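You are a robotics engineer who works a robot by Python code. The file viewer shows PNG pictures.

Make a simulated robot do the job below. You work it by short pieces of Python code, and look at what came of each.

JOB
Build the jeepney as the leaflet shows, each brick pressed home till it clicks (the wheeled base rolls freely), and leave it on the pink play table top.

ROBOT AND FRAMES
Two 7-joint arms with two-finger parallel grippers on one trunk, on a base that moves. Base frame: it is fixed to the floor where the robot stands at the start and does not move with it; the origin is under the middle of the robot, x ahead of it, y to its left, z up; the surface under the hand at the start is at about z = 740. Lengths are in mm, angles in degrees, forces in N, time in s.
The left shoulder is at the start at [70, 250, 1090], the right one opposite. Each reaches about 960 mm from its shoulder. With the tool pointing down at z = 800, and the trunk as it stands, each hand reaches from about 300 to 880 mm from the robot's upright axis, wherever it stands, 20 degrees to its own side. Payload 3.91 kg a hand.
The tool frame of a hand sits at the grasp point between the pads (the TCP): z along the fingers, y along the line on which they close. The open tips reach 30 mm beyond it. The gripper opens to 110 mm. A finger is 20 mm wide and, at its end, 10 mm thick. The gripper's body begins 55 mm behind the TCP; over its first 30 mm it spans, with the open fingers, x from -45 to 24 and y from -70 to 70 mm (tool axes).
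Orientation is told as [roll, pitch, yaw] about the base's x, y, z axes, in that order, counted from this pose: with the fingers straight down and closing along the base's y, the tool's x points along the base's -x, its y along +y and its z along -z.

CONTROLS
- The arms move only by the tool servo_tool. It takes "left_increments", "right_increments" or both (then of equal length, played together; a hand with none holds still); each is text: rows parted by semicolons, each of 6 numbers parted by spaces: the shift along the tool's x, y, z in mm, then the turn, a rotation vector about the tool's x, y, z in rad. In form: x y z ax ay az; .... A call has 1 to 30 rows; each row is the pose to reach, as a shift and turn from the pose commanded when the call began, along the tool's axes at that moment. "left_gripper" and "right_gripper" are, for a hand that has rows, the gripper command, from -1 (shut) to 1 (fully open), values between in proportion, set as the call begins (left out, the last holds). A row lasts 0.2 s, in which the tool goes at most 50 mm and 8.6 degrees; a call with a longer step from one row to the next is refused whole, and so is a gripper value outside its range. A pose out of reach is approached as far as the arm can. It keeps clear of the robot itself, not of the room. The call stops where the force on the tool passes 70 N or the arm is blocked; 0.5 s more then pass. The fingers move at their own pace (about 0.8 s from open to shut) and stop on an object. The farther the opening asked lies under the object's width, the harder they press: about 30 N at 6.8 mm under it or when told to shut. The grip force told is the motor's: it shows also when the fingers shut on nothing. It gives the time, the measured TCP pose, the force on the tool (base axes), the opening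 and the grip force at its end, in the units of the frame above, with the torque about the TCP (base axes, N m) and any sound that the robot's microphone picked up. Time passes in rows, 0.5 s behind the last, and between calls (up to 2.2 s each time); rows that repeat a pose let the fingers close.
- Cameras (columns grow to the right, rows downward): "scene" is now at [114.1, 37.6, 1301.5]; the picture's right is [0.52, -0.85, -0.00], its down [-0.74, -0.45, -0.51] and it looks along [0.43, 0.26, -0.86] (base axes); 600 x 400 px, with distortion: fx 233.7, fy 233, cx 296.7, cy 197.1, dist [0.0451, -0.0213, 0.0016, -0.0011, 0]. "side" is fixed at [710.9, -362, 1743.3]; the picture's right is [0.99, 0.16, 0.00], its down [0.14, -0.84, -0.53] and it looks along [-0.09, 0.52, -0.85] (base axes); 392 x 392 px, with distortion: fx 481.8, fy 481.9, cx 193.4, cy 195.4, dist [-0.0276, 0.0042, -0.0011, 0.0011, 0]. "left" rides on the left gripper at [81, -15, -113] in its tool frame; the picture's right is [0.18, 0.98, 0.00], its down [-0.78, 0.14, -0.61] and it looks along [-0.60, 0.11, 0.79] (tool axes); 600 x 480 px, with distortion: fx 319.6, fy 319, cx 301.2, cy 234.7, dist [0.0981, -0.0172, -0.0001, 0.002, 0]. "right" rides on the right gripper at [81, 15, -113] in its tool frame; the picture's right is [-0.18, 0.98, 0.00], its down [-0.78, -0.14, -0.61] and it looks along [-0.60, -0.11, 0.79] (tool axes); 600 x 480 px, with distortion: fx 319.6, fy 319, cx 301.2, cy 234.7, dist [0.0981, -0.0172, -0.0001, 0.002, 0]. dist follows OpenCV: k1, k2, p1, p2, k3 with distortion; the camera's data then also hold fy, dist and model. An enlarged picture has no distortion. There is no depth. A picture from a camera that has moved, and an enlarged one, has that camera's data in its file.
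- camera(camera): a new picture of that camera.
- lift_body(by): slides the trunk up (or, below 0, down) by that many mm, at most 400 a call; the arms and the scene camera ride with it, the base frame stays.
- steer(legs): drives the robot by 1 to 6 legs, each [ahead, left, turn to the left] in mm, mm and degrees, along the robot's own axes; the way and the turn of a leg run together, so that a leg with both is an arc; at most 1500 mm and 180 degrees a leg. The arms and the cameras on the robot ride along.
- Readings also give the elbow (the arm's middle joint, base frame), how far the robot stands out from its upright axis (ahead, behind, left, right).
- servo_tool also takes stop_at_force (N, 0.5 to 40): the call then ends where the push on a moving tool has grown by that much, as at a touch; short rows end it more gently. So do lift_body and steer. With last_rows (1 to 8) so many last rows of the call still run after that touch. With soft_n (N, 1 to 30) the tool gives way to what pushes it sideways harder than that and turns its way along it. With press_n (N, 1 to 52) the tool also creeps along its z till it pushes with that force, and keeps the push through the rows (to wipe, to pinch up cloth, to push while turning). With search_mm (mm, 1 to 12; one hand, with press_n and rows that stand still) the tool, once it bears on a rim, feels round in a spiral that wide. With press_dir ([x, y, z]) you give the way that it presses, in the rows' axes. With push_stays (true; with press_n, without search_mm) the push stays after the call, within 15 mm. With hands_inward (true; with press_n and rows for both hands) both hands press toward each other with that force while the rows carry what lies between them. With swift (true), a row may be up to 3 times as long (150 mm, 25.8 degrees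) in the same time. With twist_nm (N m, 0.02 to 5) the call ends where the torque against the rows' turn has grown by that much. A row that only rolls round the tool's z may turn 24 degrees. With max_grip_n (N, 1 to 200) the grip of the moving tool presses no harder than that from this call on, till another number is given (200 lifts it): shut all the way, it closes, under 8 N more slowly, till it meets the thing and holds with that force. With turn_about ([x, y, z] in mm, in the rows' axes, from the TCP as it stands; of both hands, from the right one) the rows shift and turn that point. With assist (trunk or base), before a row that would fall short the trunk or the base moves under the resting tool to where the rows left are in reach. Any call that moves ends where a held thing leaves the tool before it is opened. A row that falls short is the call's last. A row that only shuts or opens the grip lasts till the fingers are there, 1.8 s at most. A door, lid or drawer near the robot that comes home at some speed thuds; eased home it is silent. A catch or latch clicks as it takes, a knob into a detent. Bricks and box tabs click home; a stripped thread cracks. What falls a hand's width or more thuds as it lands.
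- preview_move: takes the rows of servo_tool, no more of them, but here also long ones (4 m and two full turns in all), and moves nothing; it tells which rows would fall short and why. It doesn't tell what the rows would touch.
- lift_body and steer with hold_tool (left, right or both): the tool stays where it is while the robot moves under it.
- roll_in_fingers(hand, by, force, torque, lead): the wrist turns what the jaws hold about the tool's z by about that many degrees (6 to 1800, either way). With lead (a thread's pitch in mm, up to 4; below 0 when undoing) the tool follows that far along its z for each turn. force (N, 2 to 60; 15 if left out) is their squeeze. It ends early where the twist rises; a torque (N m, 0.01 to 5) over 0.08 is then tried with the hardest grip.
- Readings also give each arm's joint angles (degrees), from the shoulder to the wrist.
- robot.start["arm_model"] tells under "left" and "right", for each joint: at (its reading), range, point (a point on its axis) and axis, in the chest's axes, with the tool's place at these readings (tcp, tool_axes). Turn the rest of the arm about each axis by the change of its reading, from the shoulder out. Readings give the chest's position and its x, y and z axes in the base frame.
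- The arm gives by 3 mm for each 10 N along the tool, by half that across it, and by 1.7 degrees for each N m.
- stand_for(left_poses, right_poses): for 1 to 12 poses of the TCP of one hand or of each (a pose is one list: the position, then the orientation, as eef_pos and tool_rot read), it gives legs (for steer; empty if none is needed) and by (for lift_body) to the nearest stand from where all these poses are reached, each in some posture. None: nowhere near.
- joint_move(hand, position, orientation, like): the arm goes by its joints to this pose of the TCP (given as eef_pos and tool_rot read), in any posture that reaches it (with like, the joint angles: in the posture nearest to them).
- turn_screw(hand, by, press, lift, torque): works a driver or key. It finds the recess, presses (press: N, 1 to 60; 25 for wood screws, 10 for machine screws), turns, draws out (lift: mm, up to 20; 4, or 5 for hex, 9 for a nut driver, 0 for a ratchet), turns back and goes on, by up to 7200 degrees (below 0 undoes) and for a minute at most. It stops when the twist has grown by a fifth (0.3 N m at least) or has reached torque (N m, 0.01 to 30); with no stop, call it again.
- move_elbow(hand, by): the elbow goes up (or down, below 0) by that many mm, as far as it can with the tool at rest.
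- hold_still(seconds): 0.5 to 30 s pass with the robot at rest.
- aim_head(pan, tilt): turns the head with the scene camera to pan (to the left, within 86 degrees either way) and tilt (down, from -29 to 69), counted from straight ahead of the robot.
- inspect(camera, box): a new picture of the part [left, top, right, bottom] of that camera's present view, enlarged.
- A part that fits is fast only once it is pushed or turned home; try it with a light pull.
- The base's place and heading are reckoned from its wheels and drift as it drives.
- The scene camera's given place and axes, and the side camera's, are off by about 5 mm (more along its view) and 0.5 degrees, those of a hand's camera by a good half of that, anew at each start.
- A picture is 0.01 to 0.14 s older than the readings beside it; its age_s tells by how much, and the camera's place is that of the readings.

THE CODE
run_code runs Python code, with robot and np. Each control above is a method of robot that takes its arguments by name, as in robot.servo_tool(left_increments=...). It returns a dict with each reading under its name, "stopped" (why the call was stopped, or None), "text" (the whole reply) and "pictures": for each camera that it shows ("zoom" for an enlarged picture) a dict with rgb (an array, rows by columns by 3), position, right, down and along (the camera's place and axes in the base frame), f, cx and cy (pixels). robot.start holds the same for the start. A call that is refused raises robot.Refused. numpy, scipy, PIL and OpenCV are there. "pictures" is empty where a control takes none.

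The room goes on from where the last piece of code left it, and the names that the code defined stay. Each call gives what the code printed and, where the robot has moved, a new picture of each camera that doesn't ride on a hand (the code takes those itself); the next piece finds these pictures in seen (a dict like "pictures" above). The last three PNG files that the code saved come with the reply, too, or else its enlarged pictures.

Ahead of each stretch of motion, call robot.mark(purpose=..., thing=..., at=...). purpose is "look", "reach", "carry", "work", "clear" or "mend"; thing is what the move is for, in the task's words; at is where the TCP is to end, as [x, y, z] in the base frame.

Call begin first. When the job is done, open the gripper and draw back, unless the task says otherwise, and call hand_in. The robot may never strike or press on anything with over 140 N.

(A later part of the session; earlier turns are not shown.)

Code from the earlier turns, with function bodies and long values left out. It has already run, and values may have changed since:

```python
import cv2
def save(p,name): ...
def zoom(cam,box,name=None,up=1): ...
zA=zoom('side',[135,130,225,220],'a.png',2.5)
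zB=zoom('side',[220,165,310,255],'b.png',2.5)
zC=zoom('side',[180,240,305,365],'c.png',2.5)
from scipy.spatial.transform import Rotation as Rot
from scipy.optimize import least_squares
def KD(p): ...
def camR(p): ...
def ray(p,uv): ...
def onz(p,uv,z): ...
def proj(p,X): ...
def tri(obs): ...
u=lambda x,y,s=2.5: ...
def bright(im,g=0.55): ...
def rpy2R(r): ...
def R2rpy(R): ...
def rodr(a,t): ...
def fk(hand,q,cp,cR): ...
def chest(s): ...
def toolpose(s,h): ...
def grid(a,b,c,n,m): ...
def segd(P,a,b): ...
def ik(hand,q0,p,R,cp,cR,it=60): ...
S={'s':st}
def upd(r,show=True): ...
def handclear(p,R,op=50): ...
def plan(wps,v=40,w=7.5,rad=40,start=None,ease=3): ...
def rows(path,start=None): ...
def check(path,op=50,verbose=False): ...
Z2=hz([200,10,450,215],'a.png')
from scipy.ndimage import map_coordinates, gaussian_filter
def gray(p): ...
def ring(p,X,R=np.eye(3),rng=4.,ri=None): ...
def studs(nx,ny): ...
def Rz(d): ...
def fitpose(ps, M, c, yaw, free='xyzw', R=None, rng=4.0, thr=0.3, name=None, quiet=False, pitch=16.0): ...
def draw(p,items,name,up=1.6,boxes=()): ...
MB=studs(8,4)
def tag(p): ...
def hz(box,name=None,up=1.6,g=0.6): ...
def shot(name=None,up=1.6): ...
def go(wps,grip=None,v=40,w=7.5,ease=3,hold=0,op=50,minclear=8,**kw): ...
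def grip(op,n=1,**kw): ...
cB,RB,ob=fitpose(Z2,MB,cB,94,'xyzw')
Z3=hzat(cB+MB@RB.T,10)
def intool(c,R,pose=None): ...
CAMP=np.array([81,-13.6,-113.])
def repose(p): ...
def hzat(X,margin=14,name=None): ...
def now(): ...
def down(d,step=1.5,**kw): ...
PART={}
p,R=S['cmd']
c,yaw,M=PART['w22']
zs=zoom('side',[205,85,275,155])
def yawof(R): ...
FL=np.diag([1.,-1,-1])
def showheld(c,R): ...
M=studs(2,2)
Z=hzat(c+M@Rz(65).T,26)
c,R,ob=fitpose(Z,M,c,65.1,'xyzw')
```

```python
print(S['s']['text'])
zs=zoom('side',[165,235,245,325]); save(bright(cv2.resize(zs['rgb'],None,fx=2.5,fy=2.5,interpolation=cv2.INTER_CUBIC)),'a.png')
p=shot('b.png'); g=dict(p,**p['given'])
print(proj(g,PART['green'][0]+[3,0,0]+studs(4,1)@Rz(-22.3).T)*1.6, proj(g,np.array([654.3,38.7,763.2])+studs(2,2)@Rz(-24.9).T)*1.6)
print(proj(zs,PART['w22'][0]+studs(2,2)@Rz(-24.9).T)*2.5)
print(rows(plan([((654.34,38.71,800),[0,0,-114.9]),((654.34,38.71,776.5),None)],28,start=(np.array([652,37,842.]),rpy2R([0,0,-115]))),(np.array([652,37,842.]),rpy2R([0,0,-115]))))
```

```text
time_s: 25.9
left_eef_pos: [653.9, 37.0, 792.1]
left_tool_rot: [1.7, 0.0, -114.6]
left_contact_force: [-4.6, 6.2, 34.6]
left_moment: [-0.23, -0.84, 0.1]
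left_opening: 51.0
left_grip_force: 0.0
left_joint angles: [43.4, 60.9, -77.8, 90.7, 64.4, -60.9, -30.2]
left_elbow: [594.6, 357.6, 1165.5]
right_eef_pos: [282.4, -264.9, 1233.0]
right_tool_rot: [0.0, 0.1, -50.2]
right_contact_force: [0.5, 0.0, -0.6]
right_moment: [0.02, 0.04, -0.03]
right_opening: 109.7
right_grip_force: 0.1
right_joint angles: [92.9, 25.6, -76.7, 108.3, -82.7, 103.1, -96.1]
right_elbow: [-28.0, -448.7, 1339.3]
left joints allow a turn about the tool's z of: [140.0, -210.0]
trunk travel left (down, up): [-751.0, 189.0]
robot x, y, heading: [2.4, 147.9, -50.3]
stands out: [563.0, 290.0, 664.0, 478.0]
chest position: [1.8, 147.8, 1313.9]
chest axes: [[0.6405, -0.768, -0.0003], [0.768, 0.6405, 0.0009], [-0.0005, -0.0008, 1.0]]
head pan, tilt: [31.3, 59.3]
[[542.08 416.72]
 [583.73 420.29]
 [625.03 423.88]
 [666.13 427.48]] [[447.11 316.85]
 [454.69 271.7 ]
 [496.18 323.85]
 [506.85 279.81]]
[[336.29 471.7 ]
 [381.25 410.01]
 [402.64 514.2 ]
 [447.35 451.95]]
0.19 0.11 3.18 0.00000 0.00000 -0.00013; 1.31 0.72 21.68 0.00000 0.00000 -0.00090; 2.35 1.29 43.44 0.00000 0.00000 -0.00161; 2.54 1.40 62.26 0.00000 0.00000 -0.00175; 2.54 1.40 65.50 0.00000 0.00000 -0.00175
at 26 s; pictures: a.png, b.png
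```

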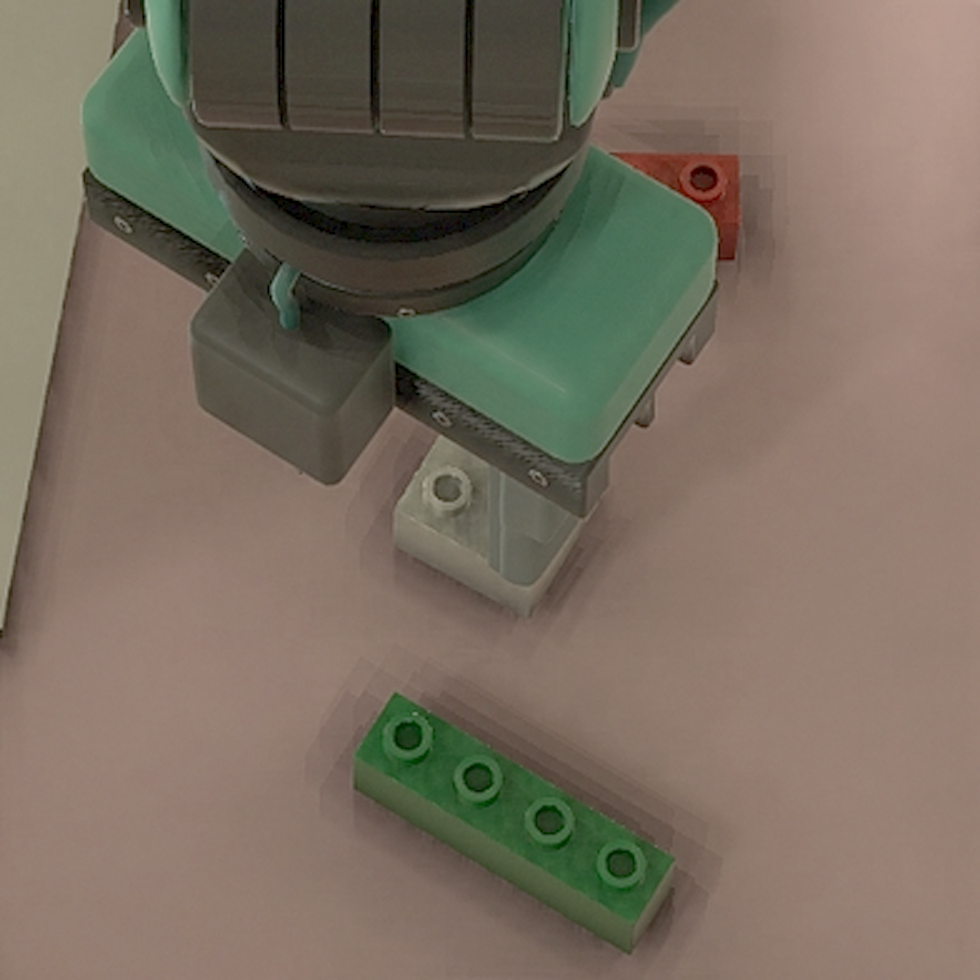

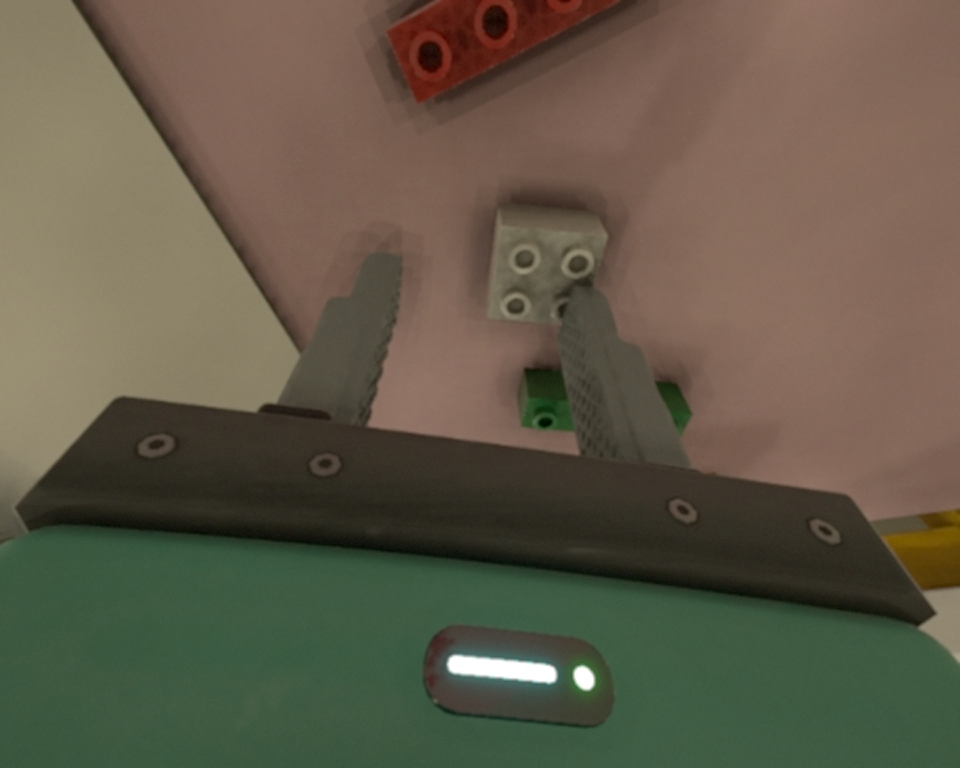

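```python
robot.mark(purpose='mend',thing='white 2x2 brick',at=[668,38,806])
p,R=S['cmd']
r=go([(p+[0,0,22],None),(p+[0,0,30],None),(p+[14,-1,32],None)],v=8,op=52)
Z=hzat(np.array([670,38,763])+M@Rz(70).T,26,'a.png')
shot('b.png')
```

```text
rows 8 clear upper/fore/hand/wall [111.  46.  72. 160.] ikerr 0.0 q end [ 45.  61. -77.  89.  69. -63. -35.] elbow [ 595.  357. 1171.]
t 27.6 pos [665.6, 37.9, 810.1] rot [-0.2, -0.2, -114.8] F [0.7, 0.0, 1.0] M [-0.03, 0.01, 0.02] open 51.8 grip 0.0 
   q [45.6, 62.0, -77.9, 90.5, 68.2, -63.0, -33.1] elbow [597.2, 358.2, 1176.5] stopped None {"left joints allow a turn about the tool's z of": [140.0, -210.0]}
   meas-cmd [-2.74  0.19  1.6 ]
at 28 s; pictures: scene, side, a.png, b.png
```

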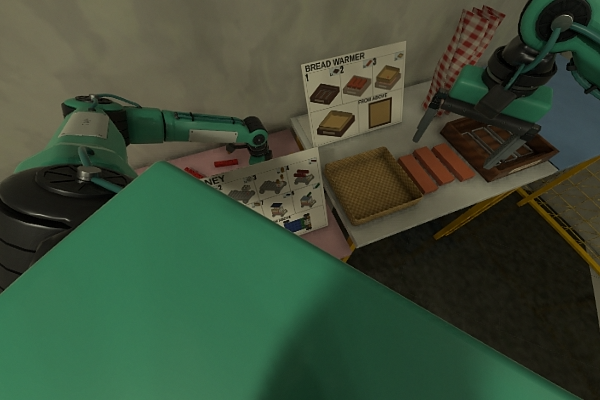

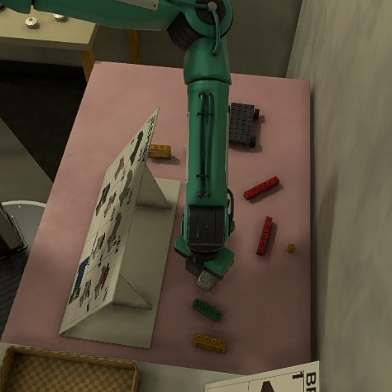

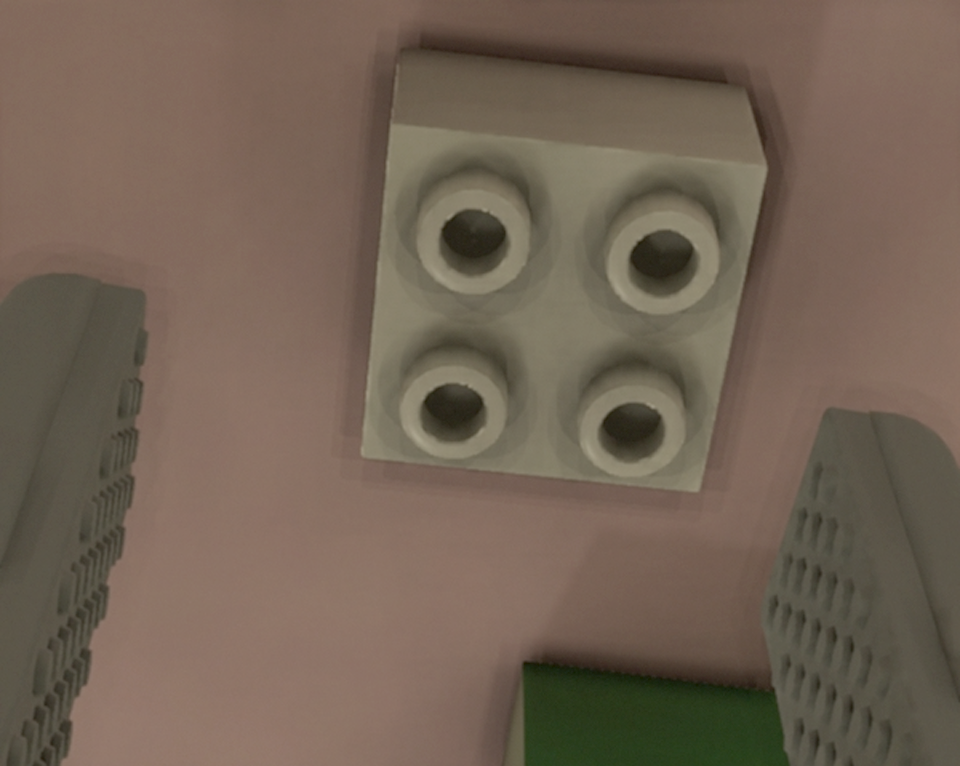

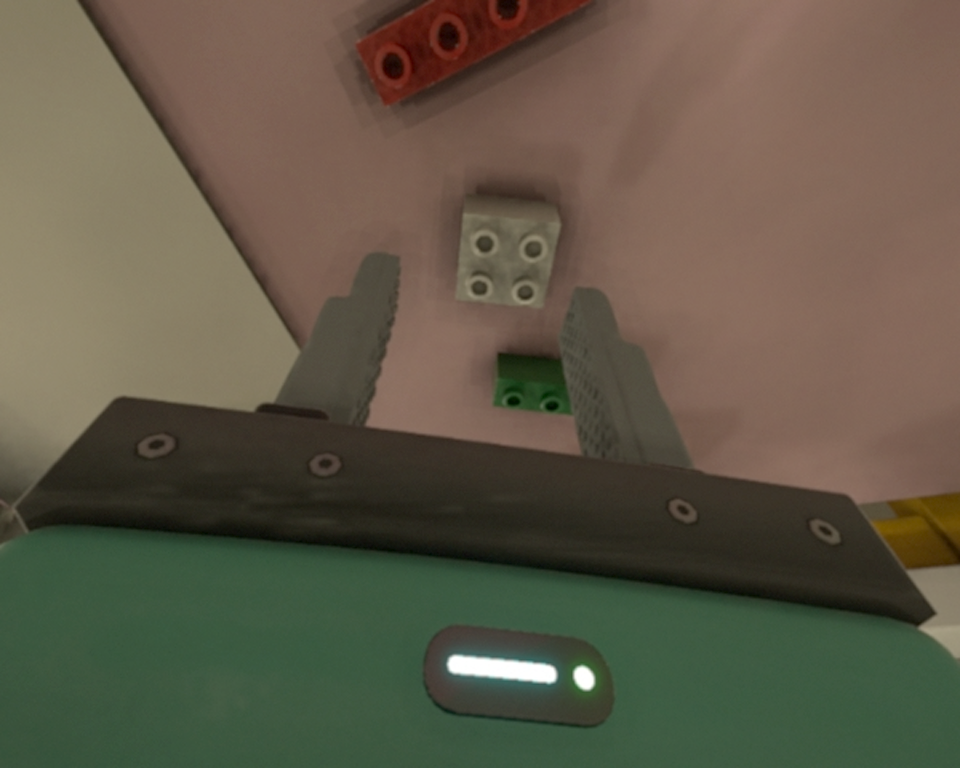

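```python
P4=onz(Z,[u(473,240,1.6),u(662,260,1.6),u(453,412,1.6),u(632,430,1.6)],763); d=P4[1]-P4[0]; yw=np.degrees(np.arctan2(d[1],d[0]))+90
c,R,ob=fitpose(Z,M,P4.mean(0),yw,'xyzw'); yw=yawof(R)
def go(wps,grip=None,v=40,w=7.5,ease=3,hold=0,op=50,minclear=8,**kw):
    path=plan(wps,v,w,ease=ease,start=S['cmd']); path+= [path[-1]]*hold; res=check(path,op)
    assert res[:,:4].min()>minclear,'clearance'
    a=dict(left_increments=rows(path,S['cmd']),**kw)
    if grip is not None: a['left_gripper']=float(np.clip(grip/55-1,-1,1))
    off=toolpose(S['s'],'left')[0]-S['cmd'][0]
    r=upd(robot.servo_tool(**a))
    if r['stopped']: S['cmd']=(toolpose(r,'left')[0]-off,path[-1][1])
    else: S['cmd']=path[-1]
    print('   meas-cmd',toolpose(r,'left')[0]-S['cmd'][0]); return r
robot.mark(purpose='reach',thing='white 2x2 brick',at=[float(c[0]),float(c[1]),776])
r=go([((c[0],c[1],800),[0,0,yw-180]),((c[0],c[1],c[2]+13.3),None)],v=6,w=2,op=52,stop_at_force=5)
Z=hzat(c+M@R.T,26); c,R,ob=fitpose(Z,M,c,yw,'xyzw'); h=showheld(c,R)
draw(Z,[(M,c,R)],'a.png',boxes=[((15.9,15.9,-4.5,-23.7),c,R)])
```

```text
fit c [677.13  40.96 763.45] rpy [ 0.    0.   69.32] n 4 / 4 med/max err 0.04 0.04 score 0.99
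rows 8 clear upper/fore/hand/wall [114.  61.  83. 150.] ikerr 0.0 q end [ 44.  59. -78.  84.  68. -60. -32.] elbow [ 596.  348. 1158.]
t 29.6 pos [675.0, 43.1, 777.0] rot [0.1, -0.2, -110.6] F [-0.5, 0.1, 0.4] M [-0.01, 0.0, 0.01] open 51.8 grip 0.1 
   q [43.3, 59.7, -77.7, 85.1, 67.9, -59.8, -31.6] elbow [594.8, 351.8, 1160.2] stopped None {"left joints allow a turn about the tool's z of": [140.0, -210.0]}
   meas-cmd [-2.13  2.14  0.25]
fit c [676.15  39.74 763.41] rpy [ 0.    0.   69.22] n 4 / 4 med/max err 0.03 0.04 score 0.99
   in tool [-1.44 -0.51 13.34] [0.1  0.2  0.18]
at 30 s; pictures: scene, side, a.png
```

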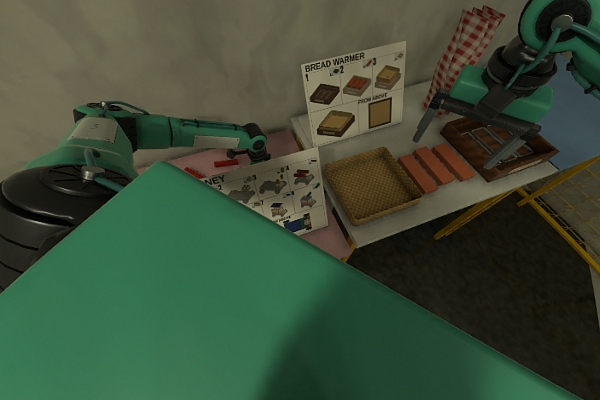

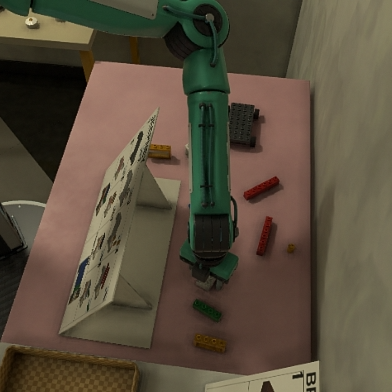

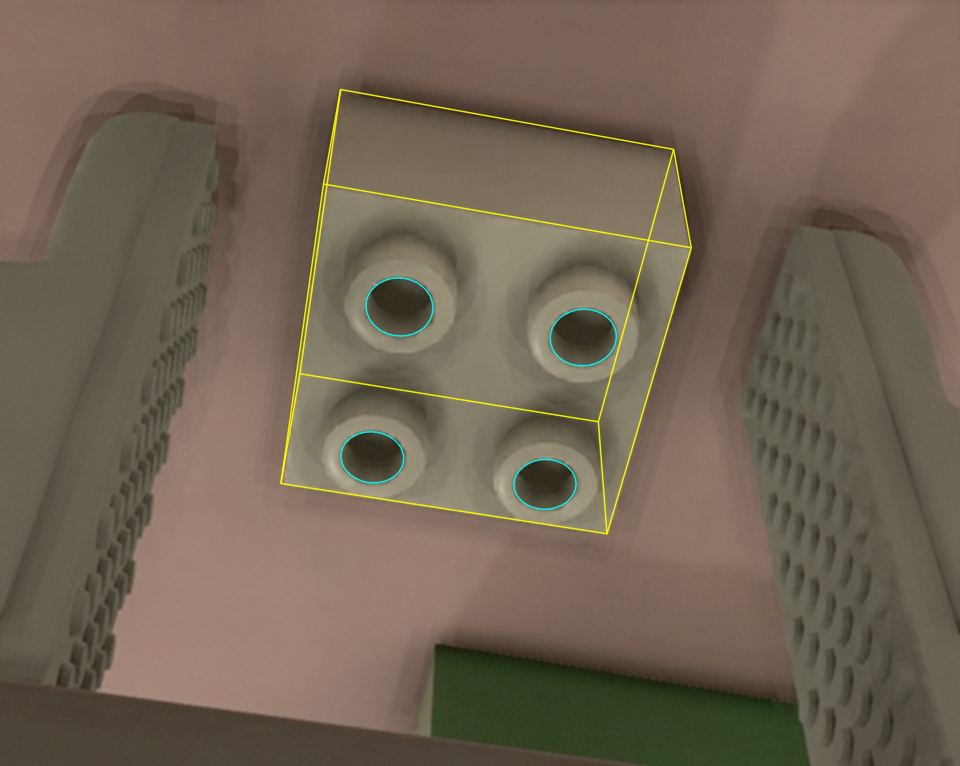

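```python
p,R_=S['cmd']
r=go([((c[0],c[1],p[2]),None)],grip=0,hold=2,op=52)
Z=hzat(c+M@R.T,26); c,R,ob=fitpose(Z,M,c,yw,'xyzw'); h=showheld(c,R)
robot.mark(purpose='carry',thing='white 2x2 brick',at=[700,442,809])
p,R_=S['cmd']
r=go([(p+[3,5,58],None),((705,250,845),[0,0,-65]),((700,442,842),[0,0,0])],v=32,op=32)
shot('a.png')
```

```text
rows 3 clear upper/fore/hand/wall [112.  60.  88. 151.] ikerr 0.0 q end [ 44.  59. -78.  84.  68. -60. -32.] elbow [ 595.  347. 1157.]
t 30.6 pos [675.0, 42.1, 777.4] rot [0.0, -0.3, -110.6] F [-0.1, 0.8, 0.0] M [0.01, -0.01, 0.02] open 30.3 grip 30.1 
   q [43.3, 59.6, -77.7, 85.2, 67.9, -60.0, -31.5] elbow [594.8, 352.4, 1161.2] stopped None {'left_mean force': [-0.21, 0.08, -0.11], 'right_mean force': [0.22, -0.04, -0.05], "left joints allow a turn about the tool's z of": [140.0, -210.0]}
   meas-cmd [-1.15  2.36  0.65]
fit c [675.86  38.9  763.61] rpy [ 0.   0.  69.4] n 4 / 4 med/max err 0.08 0.11 score 0.98
   in tool [-0.82  0.02 13.14] [-0.   0.3 -0. ]
rows 19 clear upper/fore/hand/wall [116.  63.  89. 105.] ikerr 0.0 q end [ 27.  99. -89.  90. 106. -29.  32.] elbow [ 534.  524. 1353.]
t 34.7 pos [698.5, 442.1, 843.4] rot [0.0, 0.4, -0.3] F [-0.3, -0.5, 0.3] M [-0.01, -0.04, 0.02] open 30.3 grip 29.8 
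   q [25.8, 99.7, -88.0, 91.2, 106.0, -29.1, 32.2] elbow [531.9, 522.5, 1356.0] stopped None {"left joints allow a turn about the tool's z of": [200.0, -140.0]}
   meas-cmd [-1.5  0.1  1.4]
at 35 s; pictures: scene, side, a.png
```

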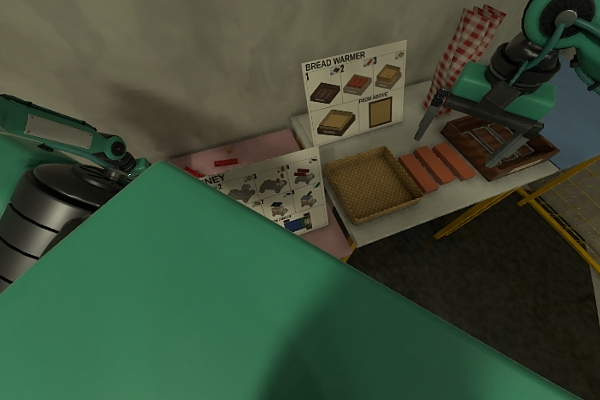

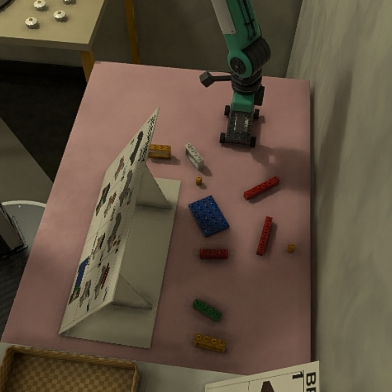

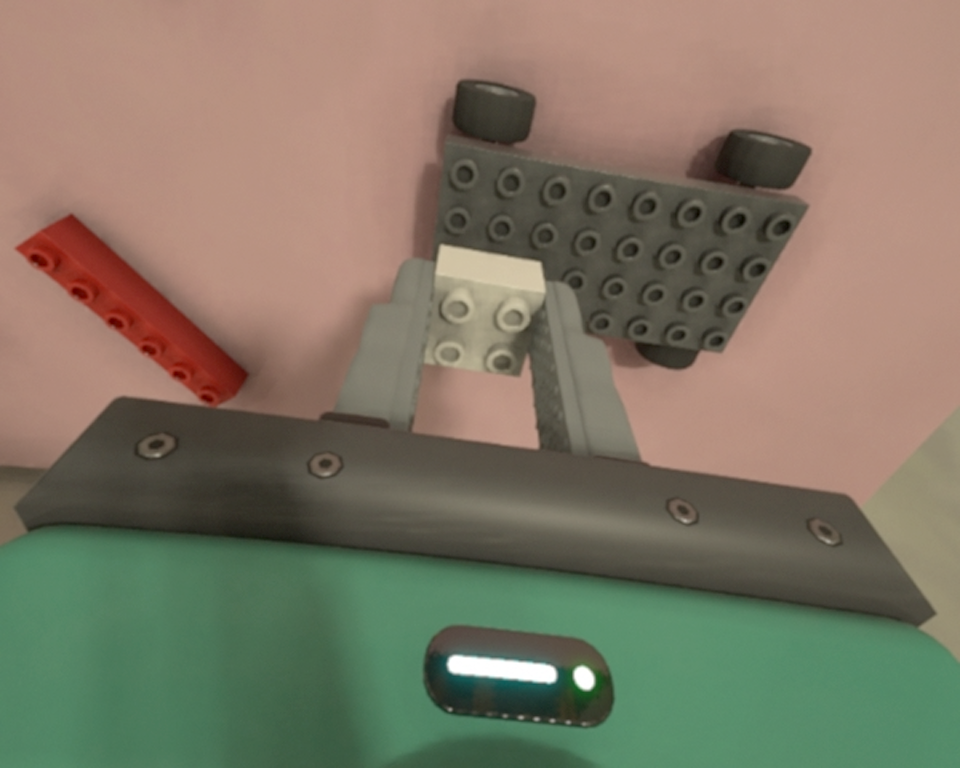

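```python
BASE={'c':np.array([700,490,776.8]),'R':Rz(90)}
def fitbase(M=MB,free='xyzuvw',name=None,rng=4.,thr=0.55):
    Z=hzat(BASE['c']+M@BASE['R'].T,10); c,R,ob=fitpose(Z,M,BASE['c'],0,free,R=BASE['R'],rng=rng,thr=thr,name=name); BASE.update(c=c,R=R); return Z
HELD={}
def fitheld(free='xyzw',name=None,rng=2.,thr=0.5):
    tp,tR=now(); c=tp+tR@HELD['h'][0]; R=tR@HELD['h'][1]; M=HELD['M']
    Z=hzat(c+np.vstack([M,M-[0,0,HELD['H']+4.5]])@R.T,14); c,R,ob=fitpose(Z,M,c,0,free,R=R,rng=rng,thr=thr); HELD['h']=showheld(c,R); HELD.update(c=c,R=R)
    if name: draw(Z,[(M,c,R)],name,boxes=[((*HELD['half'],-4.5,-4.5-HELD['H']),c,R)])
    return Z
def rel(target,tyaw):
    # error of held part against its seat, in the base's frame
    e=BASE['R'].T@(HELD['c']-BASE['c'])-np.array(target); Rd=BASE['R']@Rz(tyaw); a=np.degrees(Rot.from_matrix(BASE['R'].T@HELD['R']@Rd.T@BASE['R']).as_rotvec())
    eb=e+np.cross(np.radians(a),[0,0,-4.5-HELD['H']])
    print('   err top (along,across,up)',e,'bottom',eb,'rot',a); return e,a
def aim(target,tyaw,up,tilt=True):
    p,R=S['cmd']; Rd=BASE['R']@Rz(tyaw); cd=BASE['c']+BASE['R']@(np.array(target)+[0,0,up]); rv=Rot.from_matrix(Rd@HELD['R'].T).as_rotvec()
    if not tilt: rv[:2]=0
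    dR=Rot.from_rotvec(rv).as_matrix()
    return cd+dR@(p-HELD['c']), dR@R
HELD.update(h=h,M=studs(2,2),H=19.2,half=(15.9,15.9))
fitbase(name='a.png'); fitheld(name='b.png')
TG=((-48,0,19.2),90); rel(*TG)
```

```text
fit c [695.34 486.77 776.54] rpy [-0.76  0.16 89.99] n 20 / 32 med/max err 0.11 0.40 score 0.94
fit c [700.55 442.13 828.84] rpy [  0.    -0.7  179.48] n 4 / 4 med/max err 0.11 0.15 score 0.87
   in tool [-0.64  0.14 13.15] [0.   0.3  0.22]
   err top (along,across,up) [ 3.22 -5.91 32.91] bottom [ 3.28 -5.3  32.91] rot [ 1.46 -0.15 -0.51]
at 35 s; pictures: a.png, b.png
```

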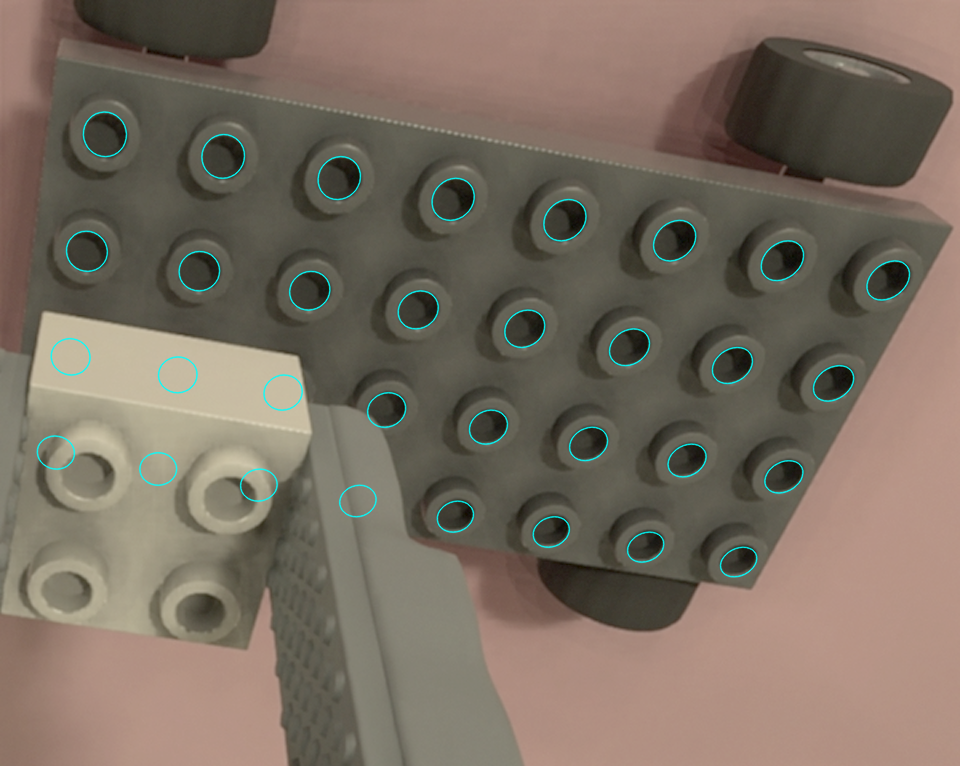

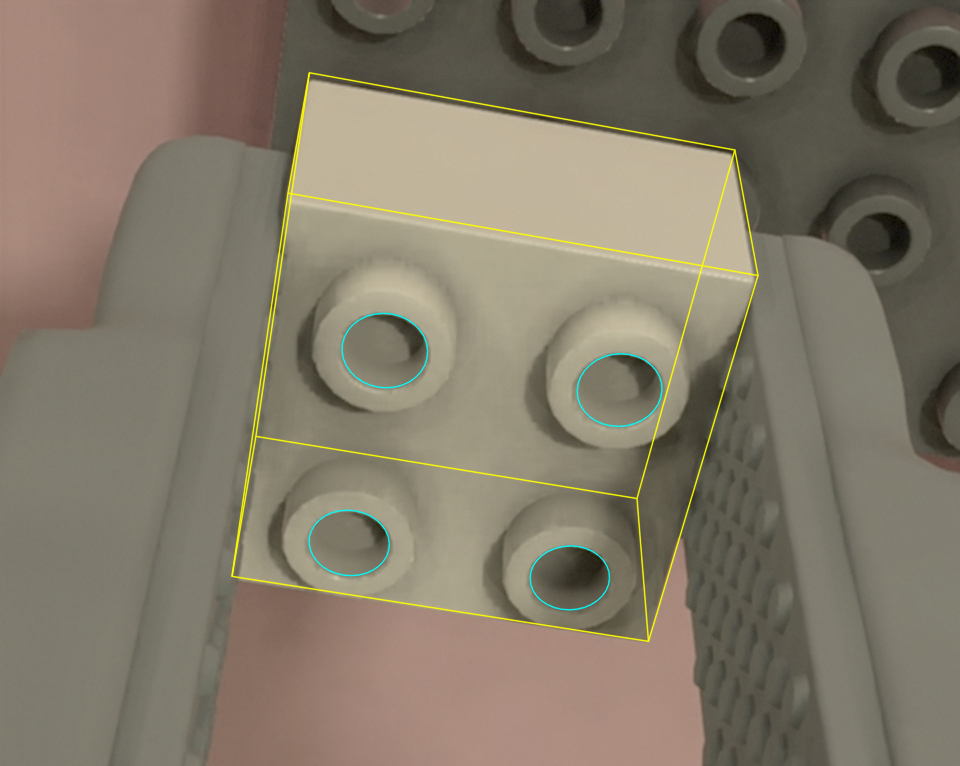

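```python
DIM=dict(hs=4.5,ri=2.85,ro=4.7,gap=0.1)
def cgrad(p):
    if 'c3' not in p: p['c3']=[gaussian_filter(np.sqrt(p['rgb'][...,k].astype(np.float32)+4),0.7) for k in range(3)]
    return p['c3']
def model(M,nx,ny,H,camloc,D,round_=False):
    P=[];T=[]; a=np.linspace(0,2*np.pi,20,endpoint=False); C=np.c_[np.cos(a),np.sin(a),0*a]; TT=np.c_[-np.sin(a),np.cos(a),0*a]
    for m in M:
        P.append(m+D['ri']*C);T.append(TT); P.append(m+D['ro']*C);T.append(TT)
    z0=-D['hs']; z1=z0-H
    if round_:
        a=np.linspace(0,2*np.pi,60,endpoint=False); C=np.c_[np.cos(a),np.sin(a),0*a]; TT=np.c_[-np.sin(a),np.cos(a),0*a]; rr=D.get('rr',7.8)
        v=camloc[:2]/np.linalg.norm(camloc[:2]); k=C[:,:2]@v>-0.3; P.append((rr*C+[0,0,z0])[k]);T.append(TT[k]); k=C[:,:2]@v>0.25; P.append((rr*C+[0,0,z1])[k]);T.append(TT[k])
        return np.vstack(P),np.vstack(T)
    if nx:
        hx=nx*8-D['gap'];hy=ny*8-D['gap']
        def seg(a,b,L):
            a=np.array(a);b=np.array(b); t=np.linspace(0.05,0.95,int(L/1.0))[:,None]; P.append(a+(b-a)*t); T.append(np.tile((b-a)/np.linalg.norm(b-a),(len(t),1)))
        for s in (-1,1):
            vx=s*camloc[0]>nx*8+8; vy=s*camloc[1]>ny*8+8
            seg([s*hx,-hy,z0],[s*hx,hy,z0],ny*16); seg([-hx,s*hy,z0],[hx,s*hy,z0],nx*16)
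            if H>0 and vx:
                seg([s*hx,-hy,z1],[s*hx,hy,z1],ny*16)
                for t in (-1,1): seg([s*hx,t*hy,z0],[s*hx,t*hy,z1],int(H/4)*3)
            if H>0 and vy:
                seg([-hx,s*hy,z1],[hx,s*hy,z1],nx*16)
                for t in (-1,1): seg([t*hx,s*hy,z0],[t*hx,s*hy,z1],int(H/4)*3)
    return np.vstack(P),np.vstack(T)
def occluded(p,X):
    if 'cmd' not in p: return np.zeros(len(X),bool)
    tp=p['cmd'][0];tR=p['tool'][1]; Q=(X-tp)@tR; o=CAMP; op=p.get('op',S['s']['left_opening'])/2; occ=np.zeros(len(X),bool)
    bx=[((-11,11),(op+0.3,op+10),(-60,30.5)),((-11,11),(-op-10,-op-0.3),(-60,30.5)),((-11,11),(op+0.3,op+15.5),(-60,10)),((-11,11),(-op-15.5,-op-0.3),(-60,10)),((-45,25),(-70,70),(-90,-54))]+p.get('occ',[])
    d=Q-o
    for b in bx:
        b=np.array(b,float); t1=(b[:,0]-o)/d; t2=(b[:,1]-o)/d; lo=np.minimum(t1,t2).max(1); hi=np.maximum(t1,t2).min(1); occ|=(lo<hi)&(lo<1)
    return occ
def efit(ps,M,nx,ny,H,c,R,free='xyzuvw',dims=(),name=None,round_=False,rngs=(0.9,0.5,0.35),quiet=False,mask=None):
    ps=ps if isinstance(ps,list) else [ps]; D=dict(DIM,H=H); idx=['xyzuvw'.index(k) for k in free]; c=np.array(c,float)
    for rg in rngs:
        OB=[]
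        for p in ps:
            cl=R.T@(p['position']-c); P,T=model(M,nx,ny,D['H'],cl,D,round_); X=c+P@R.T; uv=proj(p,X); t=proj(p,X+0.05*T@R.T)-uv; n=np.c_[-t[:,1],t[:,0]]; n/=np.linalg.norm(n,axis=1)[:,None]
            s=p['f']/((X-p['position'])@p['along']); k=np.linspace(-1,1,41); L=np.maximum(rg*s,1.5); pts=uv[:,None,:]+(L[:,None]*k)[...,None]*n[:,None,:]
            g=0
            for ch in cgrad(p):
                a=pts+0.6*n[:,None,:]; b=pts-0.6*n[:,None,:]
                g=g+(map_coordinates(ch,[a[...,1],a[...,0]],order=1)-map_coordinates(ch,[b[...,1],b[...,0]],order=1))**2
            g=np.sqrt(g); j=g.argmax(1); gm=g.max(1); hh,ww=p['rgb'].shape[:2]
            wgt=np.clip(g-0.7*gm[:,None],0,None)*(np.abs(np.arange(41)[None]-j[:,None])<=12); off=(wgt*k).sum(1)/(wgt.sum(1)+1e-9)
            ok=(j>0)&(j<40)&(gm>0.22)&(uv[:,0]>8)&(uv[:,0]<ww-8)&(uv[:,1]>8)&(uv[:,1]<hh-8)&~occluded(p,X)
            if mask is not None: ok&=mask(P)
            OB.append((p,cl,ok,uv+(L*off)[:,None]*n,n,s,np.clip(gm/0.6,0,1)))
        def pose(x):
            f=np.zeros(6); f[idx]=x[:len(idx)]; DD=dict(D)
            for k_,v in zip(dims,x[len(idx):]): DD[k_]=D[k_]+v
            return c+f[:3],R@Rot.from_rotvec(np.radians(f[3:])).as_matrix(),DD
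        def res(x):
            cc,RR,DD=pose(x); o=[]
            for p,cl,ok,q,n,s,w in OB:
                P,_=model(M,nx,ny,DD['H'],cl,DD,round_); o.append((((proj(p,cc+P@RR.T)-q)*n).sum(1)/s*w)[ok])
            return np.concatenate(o)
        o=least_squares(res,np.zeros(len(idx)+len(dims)),loss='cauchy',f_scale=0.08); c,R,D=pose(o.x)
    if not quiet: print('efit c',c,'rpy',Rot.from_matrix(R).as_euler('xyz',degrees=True),'n',len(o.fun),'med %.3f'%np.median(np.abs(o.fun)),{k:round(D[k],2) for k in dims})
    if name:
        p,cl,ok,q,n,s,w=OB[0]; up=1.6; im=bright(cv2.resize(p['rgb'],None,fx=up,fy=up,interpolation=cv2.INTER_CUBIC),0.6).copy(); P,_=model(M,nx,ny,D['H'],cl,D,round_)
        for a,k_ in zip(proj(p,c+P@R.T),ok): cv2.circle(im,tuple(np.round(((a+.5)*up-.5)*8).astype(int).tolist()),10,(0,255,255) if k_ else (255,0,255),-1,cv2.LINE_AA,3)
        save(im,name)
    return c,R
ZH=fitheld(); 
efit(ZH,M,2,2,19.2,HELD['c'],HELD['R'],dims=('hs','ri','ro','gap','H'),name='a.png')
ZB=fitbase(); ZB['occ']=[((-17,17),(-17,17),(12,38))]
efit(ZB,MB,8,4,0,BASE['c'],BASE['R'],dims=('hs','ri','ro','gap'),name='b.png')
for Zq in (Z2,Z3):
    repose(Zq); Zq['op']=92; c_,R_,_=fitpose(Zq,MB,cB,94,'xyzw',quiet=True); efit(Zq,MB,8,4,0,c_,R_,dims=('hs','ri','ro','gap'))
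```

```text
fit c [700.46 442.15 828.96] rpy [  0.    -0.7  179.59] n 4 / 4 med/max err 0.12 0.15 score 0.87
   in tool [-0.55  0.15 13.03] [0.   0.3  0.11]
efit c [700.25 442.02 829.51] rpy [ -0.    -1.47 179.73] n 288 med 0.031 {'hs': np.float64(3.91), 'ri': np.float64(2.96), 'ro': np.float64(4.63), 'gap': np.float64(0.37), 'H': np.float64(18.92)}
fit c [695.43 486.87 775.99] rpy [ 0.11 -0.02 90.11] n 25 / 32 med/max err 0.03 0.14 score 0.97
efit c [695.45 486.86 776.1 ] rpy [ 0.12  0.15 90.08] n 1239 med 0.032 {'hs': np.float64(3.69), 'ri': np.float64(2.89), 'ro': np.float64(4.67), 'gap': np.float64(0.58)}
efit c [806.54   4.27 776.73] rpy [-0.16 -0.13 94.13] n 1630 med 0.050 {'hs': np.float64(4.1), 'ri': np.float64(2.88), 'ro': np.float64(4.7), 'gap': np.float64(0.31)}
efit c [808.59   2.93 776.31] rpy [ 0.06 -0.12 94.16] n 1201 med 0.041 {'hs': np.float64(4.35), 'ri': np.float64(2.86), 'ro': np.float64(4.68), 'gap': np.float64(0.32)}
at 35 s; pictures: a.png, b.png
```

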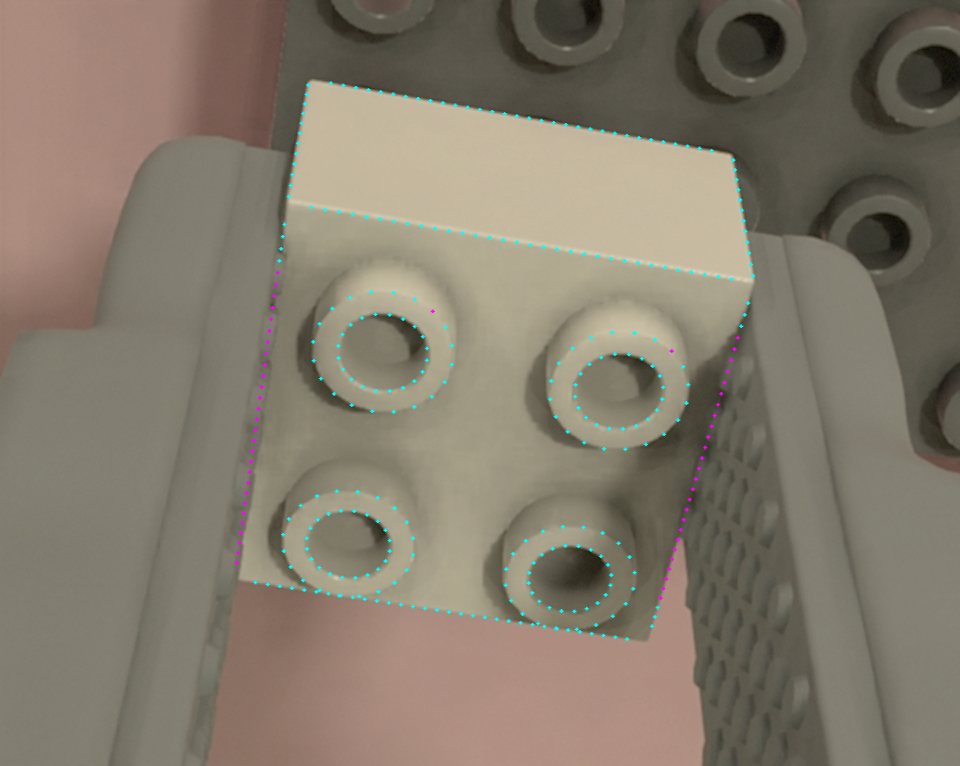

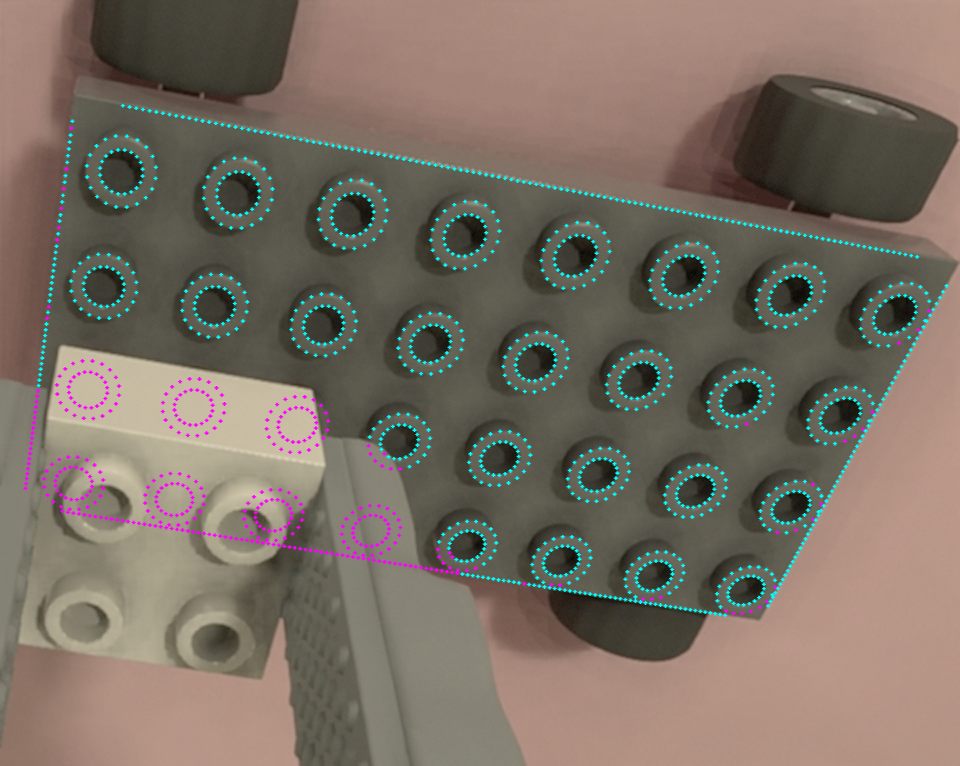

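```python
DIM.update(hs=4.4,ri=2.88,ro=4.68,gap=0.25)
def heldocc():
    if not HELD.get('on'): return []
    c,R=HELD['h']; hx,hy=HELD['n'][0]*8+1,HELD['n'][1]*8+1
    C=np.array([[x,y,z] for x in (-hx,hx) for y in (-hy,hy) for z in (1,-5-HELD['H'])])@R.T+c
    return [tuple(zip(C.min(0),C.max(0)))]
def fitbase(M=None,free='xyzuvw',name=None,rng=6.,thr=0.55):
    M=BASE.get('M',MB) if M is None else M
    Z=hzat(BASE['c']+M@BASE['R'].T,12); Z['occ']=heldocc(); Z['op']=S['s']['left_opening']
    vis=~occluded(Z,BASE['c']+M@BASE['R'].T); M=M[vis]
    c,R,ob=fitpose(Z,M,BASE['c'],0,'xyzw',R=BASE['R'],rng=rng,thr=thr,quiet=True)
    c,R,ob=fitpose(Z,M,c,0,free,R=R,rng=2,thr=thr); Mok=np.array([m for _,m,_ in ob])
    c,R=efit(Z,Mok,0,0,0,c,R,free,name=name,rngs=(0.5,0.35)); BASE.update(c=c,R=R); return Z
def fitheld(free='xyzuvw',name=None,rng=2.,thr=0.5,ringfree='xyzw',mask=None):
    tp,tR=now(); c=tp+tR@HELD['h'][0]; R=tR@HELD['h'][1]; M=HELD['M']
    Z=hzat(c+np.vstack([M,M-[0,0,HELD['H']+4.5]])@R.T,14); Z['op']=S['s']['left_opening']
    if ringfree:
        vis=~occluded(Z,c+M@R.T); c,R,ob=fitpose(Z,M[vis],c,0,ringfree,R=R,rng=rng,thr=thr,quiet=True)
    c,R=efit(Z,M,*HELD['n'],HELD['H'],c,R,free,name=name,round_=HELD.get('round',False),mask=mask); HELD['h']=showheld(c,R); HELD.update(c=c,R=R); return Z
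HELD.update(on=True,n=(2,2))
fitbase(); fitheld(); rel(*TG)
```

```text
fit c [695.42 486.86 776.03] rpy [ 0.16 -0.02 90.12] n 25 / 25 med/max err 0.03 0.09 score 0.97
efit c [695.49 486.89 776.01] rpy [ 0.2   0.03 90.11] n 956 med 0.032 {}
efit c [700.74 442.12 828.78] rpy [ -0.13  -0.48 179.75] n 287 med 0.055 {}
   in tool [-0.83  0.12 13.21] [-0.13  0.08 -0.05]
   err top (along,across,up) [ 3.19 -4.99 33.57] bottom [ 3.26 -4.87 33.57] rot [ 0.28 -0.16 -0.36]
at 35 s; pictures: 076_zoom.png, 077_zoom.png
```

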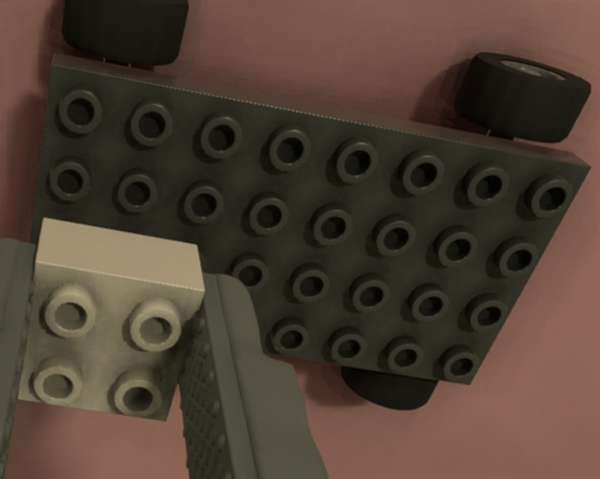

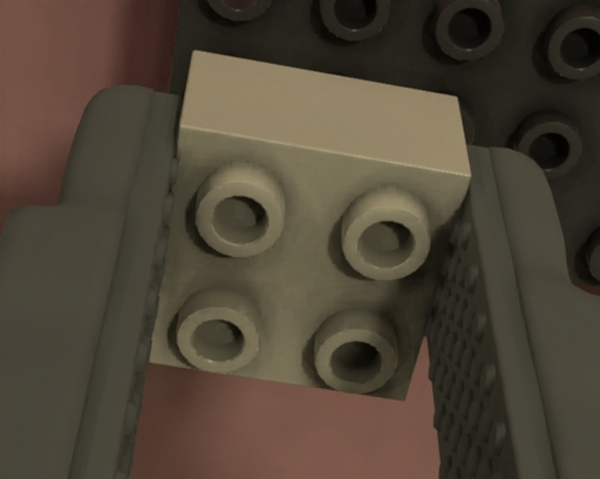

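```python
def hover(TG,up=6.5,v=6,tilt=True,name='a.png',**fk_):
    a=aim(*TG,up,tilt); p=S['cmd'][0]; wp=[a]
    if p[2]-a[0][2]>10: wp=[(a[0]+[0,0,min(10,(p[2]-a[0][2])*0.4)],a[1]),a]
    go(wp,v=v,w=2,op=HELD['n'][1]*16,stop_at_force=4)
    fitbase(rng=3); fitheld(name=name,**fk_); return rel(*TG)
hover(TG)
zs=zoom('side',[205,95,275,165],'b.png',2.5)
```

```text
rows 7 clear upper/fore/hand/wall [298. 158. 115. 124.] ikerr 0.0 q end [ 25.  96. -89.  89. 105. -27.  34.] elbow [ 541.  520. 1333.]
t 36.5 pos [692.3, 438.7, 814.0] rot [-0.1, 0.1, 0.2] F [0.3, 0.2, -0.5] M [0.01, 0.03, 0.01] open 30.3 grip 30.3 
   q [24.4, 96.6, -89.0, 89.6, 104.4, -26.0, 34.6] elbow [540.6, 517.4, 1336.4] stopped None {"left joints allow a turn about the tool's z of": [200.0, -140.0]}
   meas-cmd [-2.56 -0.12 -0.94]
fit c [697.16 486.41 777.12] rpy [ 0.22 -0.09 90.15] n 21 / 22 med/max err 0.03 0.43 score 0.95
efit c [697.23 486.4  777.15] rpy [ 0.22 -0.01 90.13] n 802 med 0.034 {}
efit c [695.43 438.88 802.06] rpy [  -0.02    0.15 -179.69] n 265 med 0.048 {}
   in tool [-0.59  0.09 12.88] [-0.12 -0.25 -0.11]
   err top (along,across,up) [0.5  1.99 5.72] bottom [0.5  1.84 5.72] rot [-0.37 -0.01  0.18]
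at 36 s; pictures: scene, side, a.png, b.png
```

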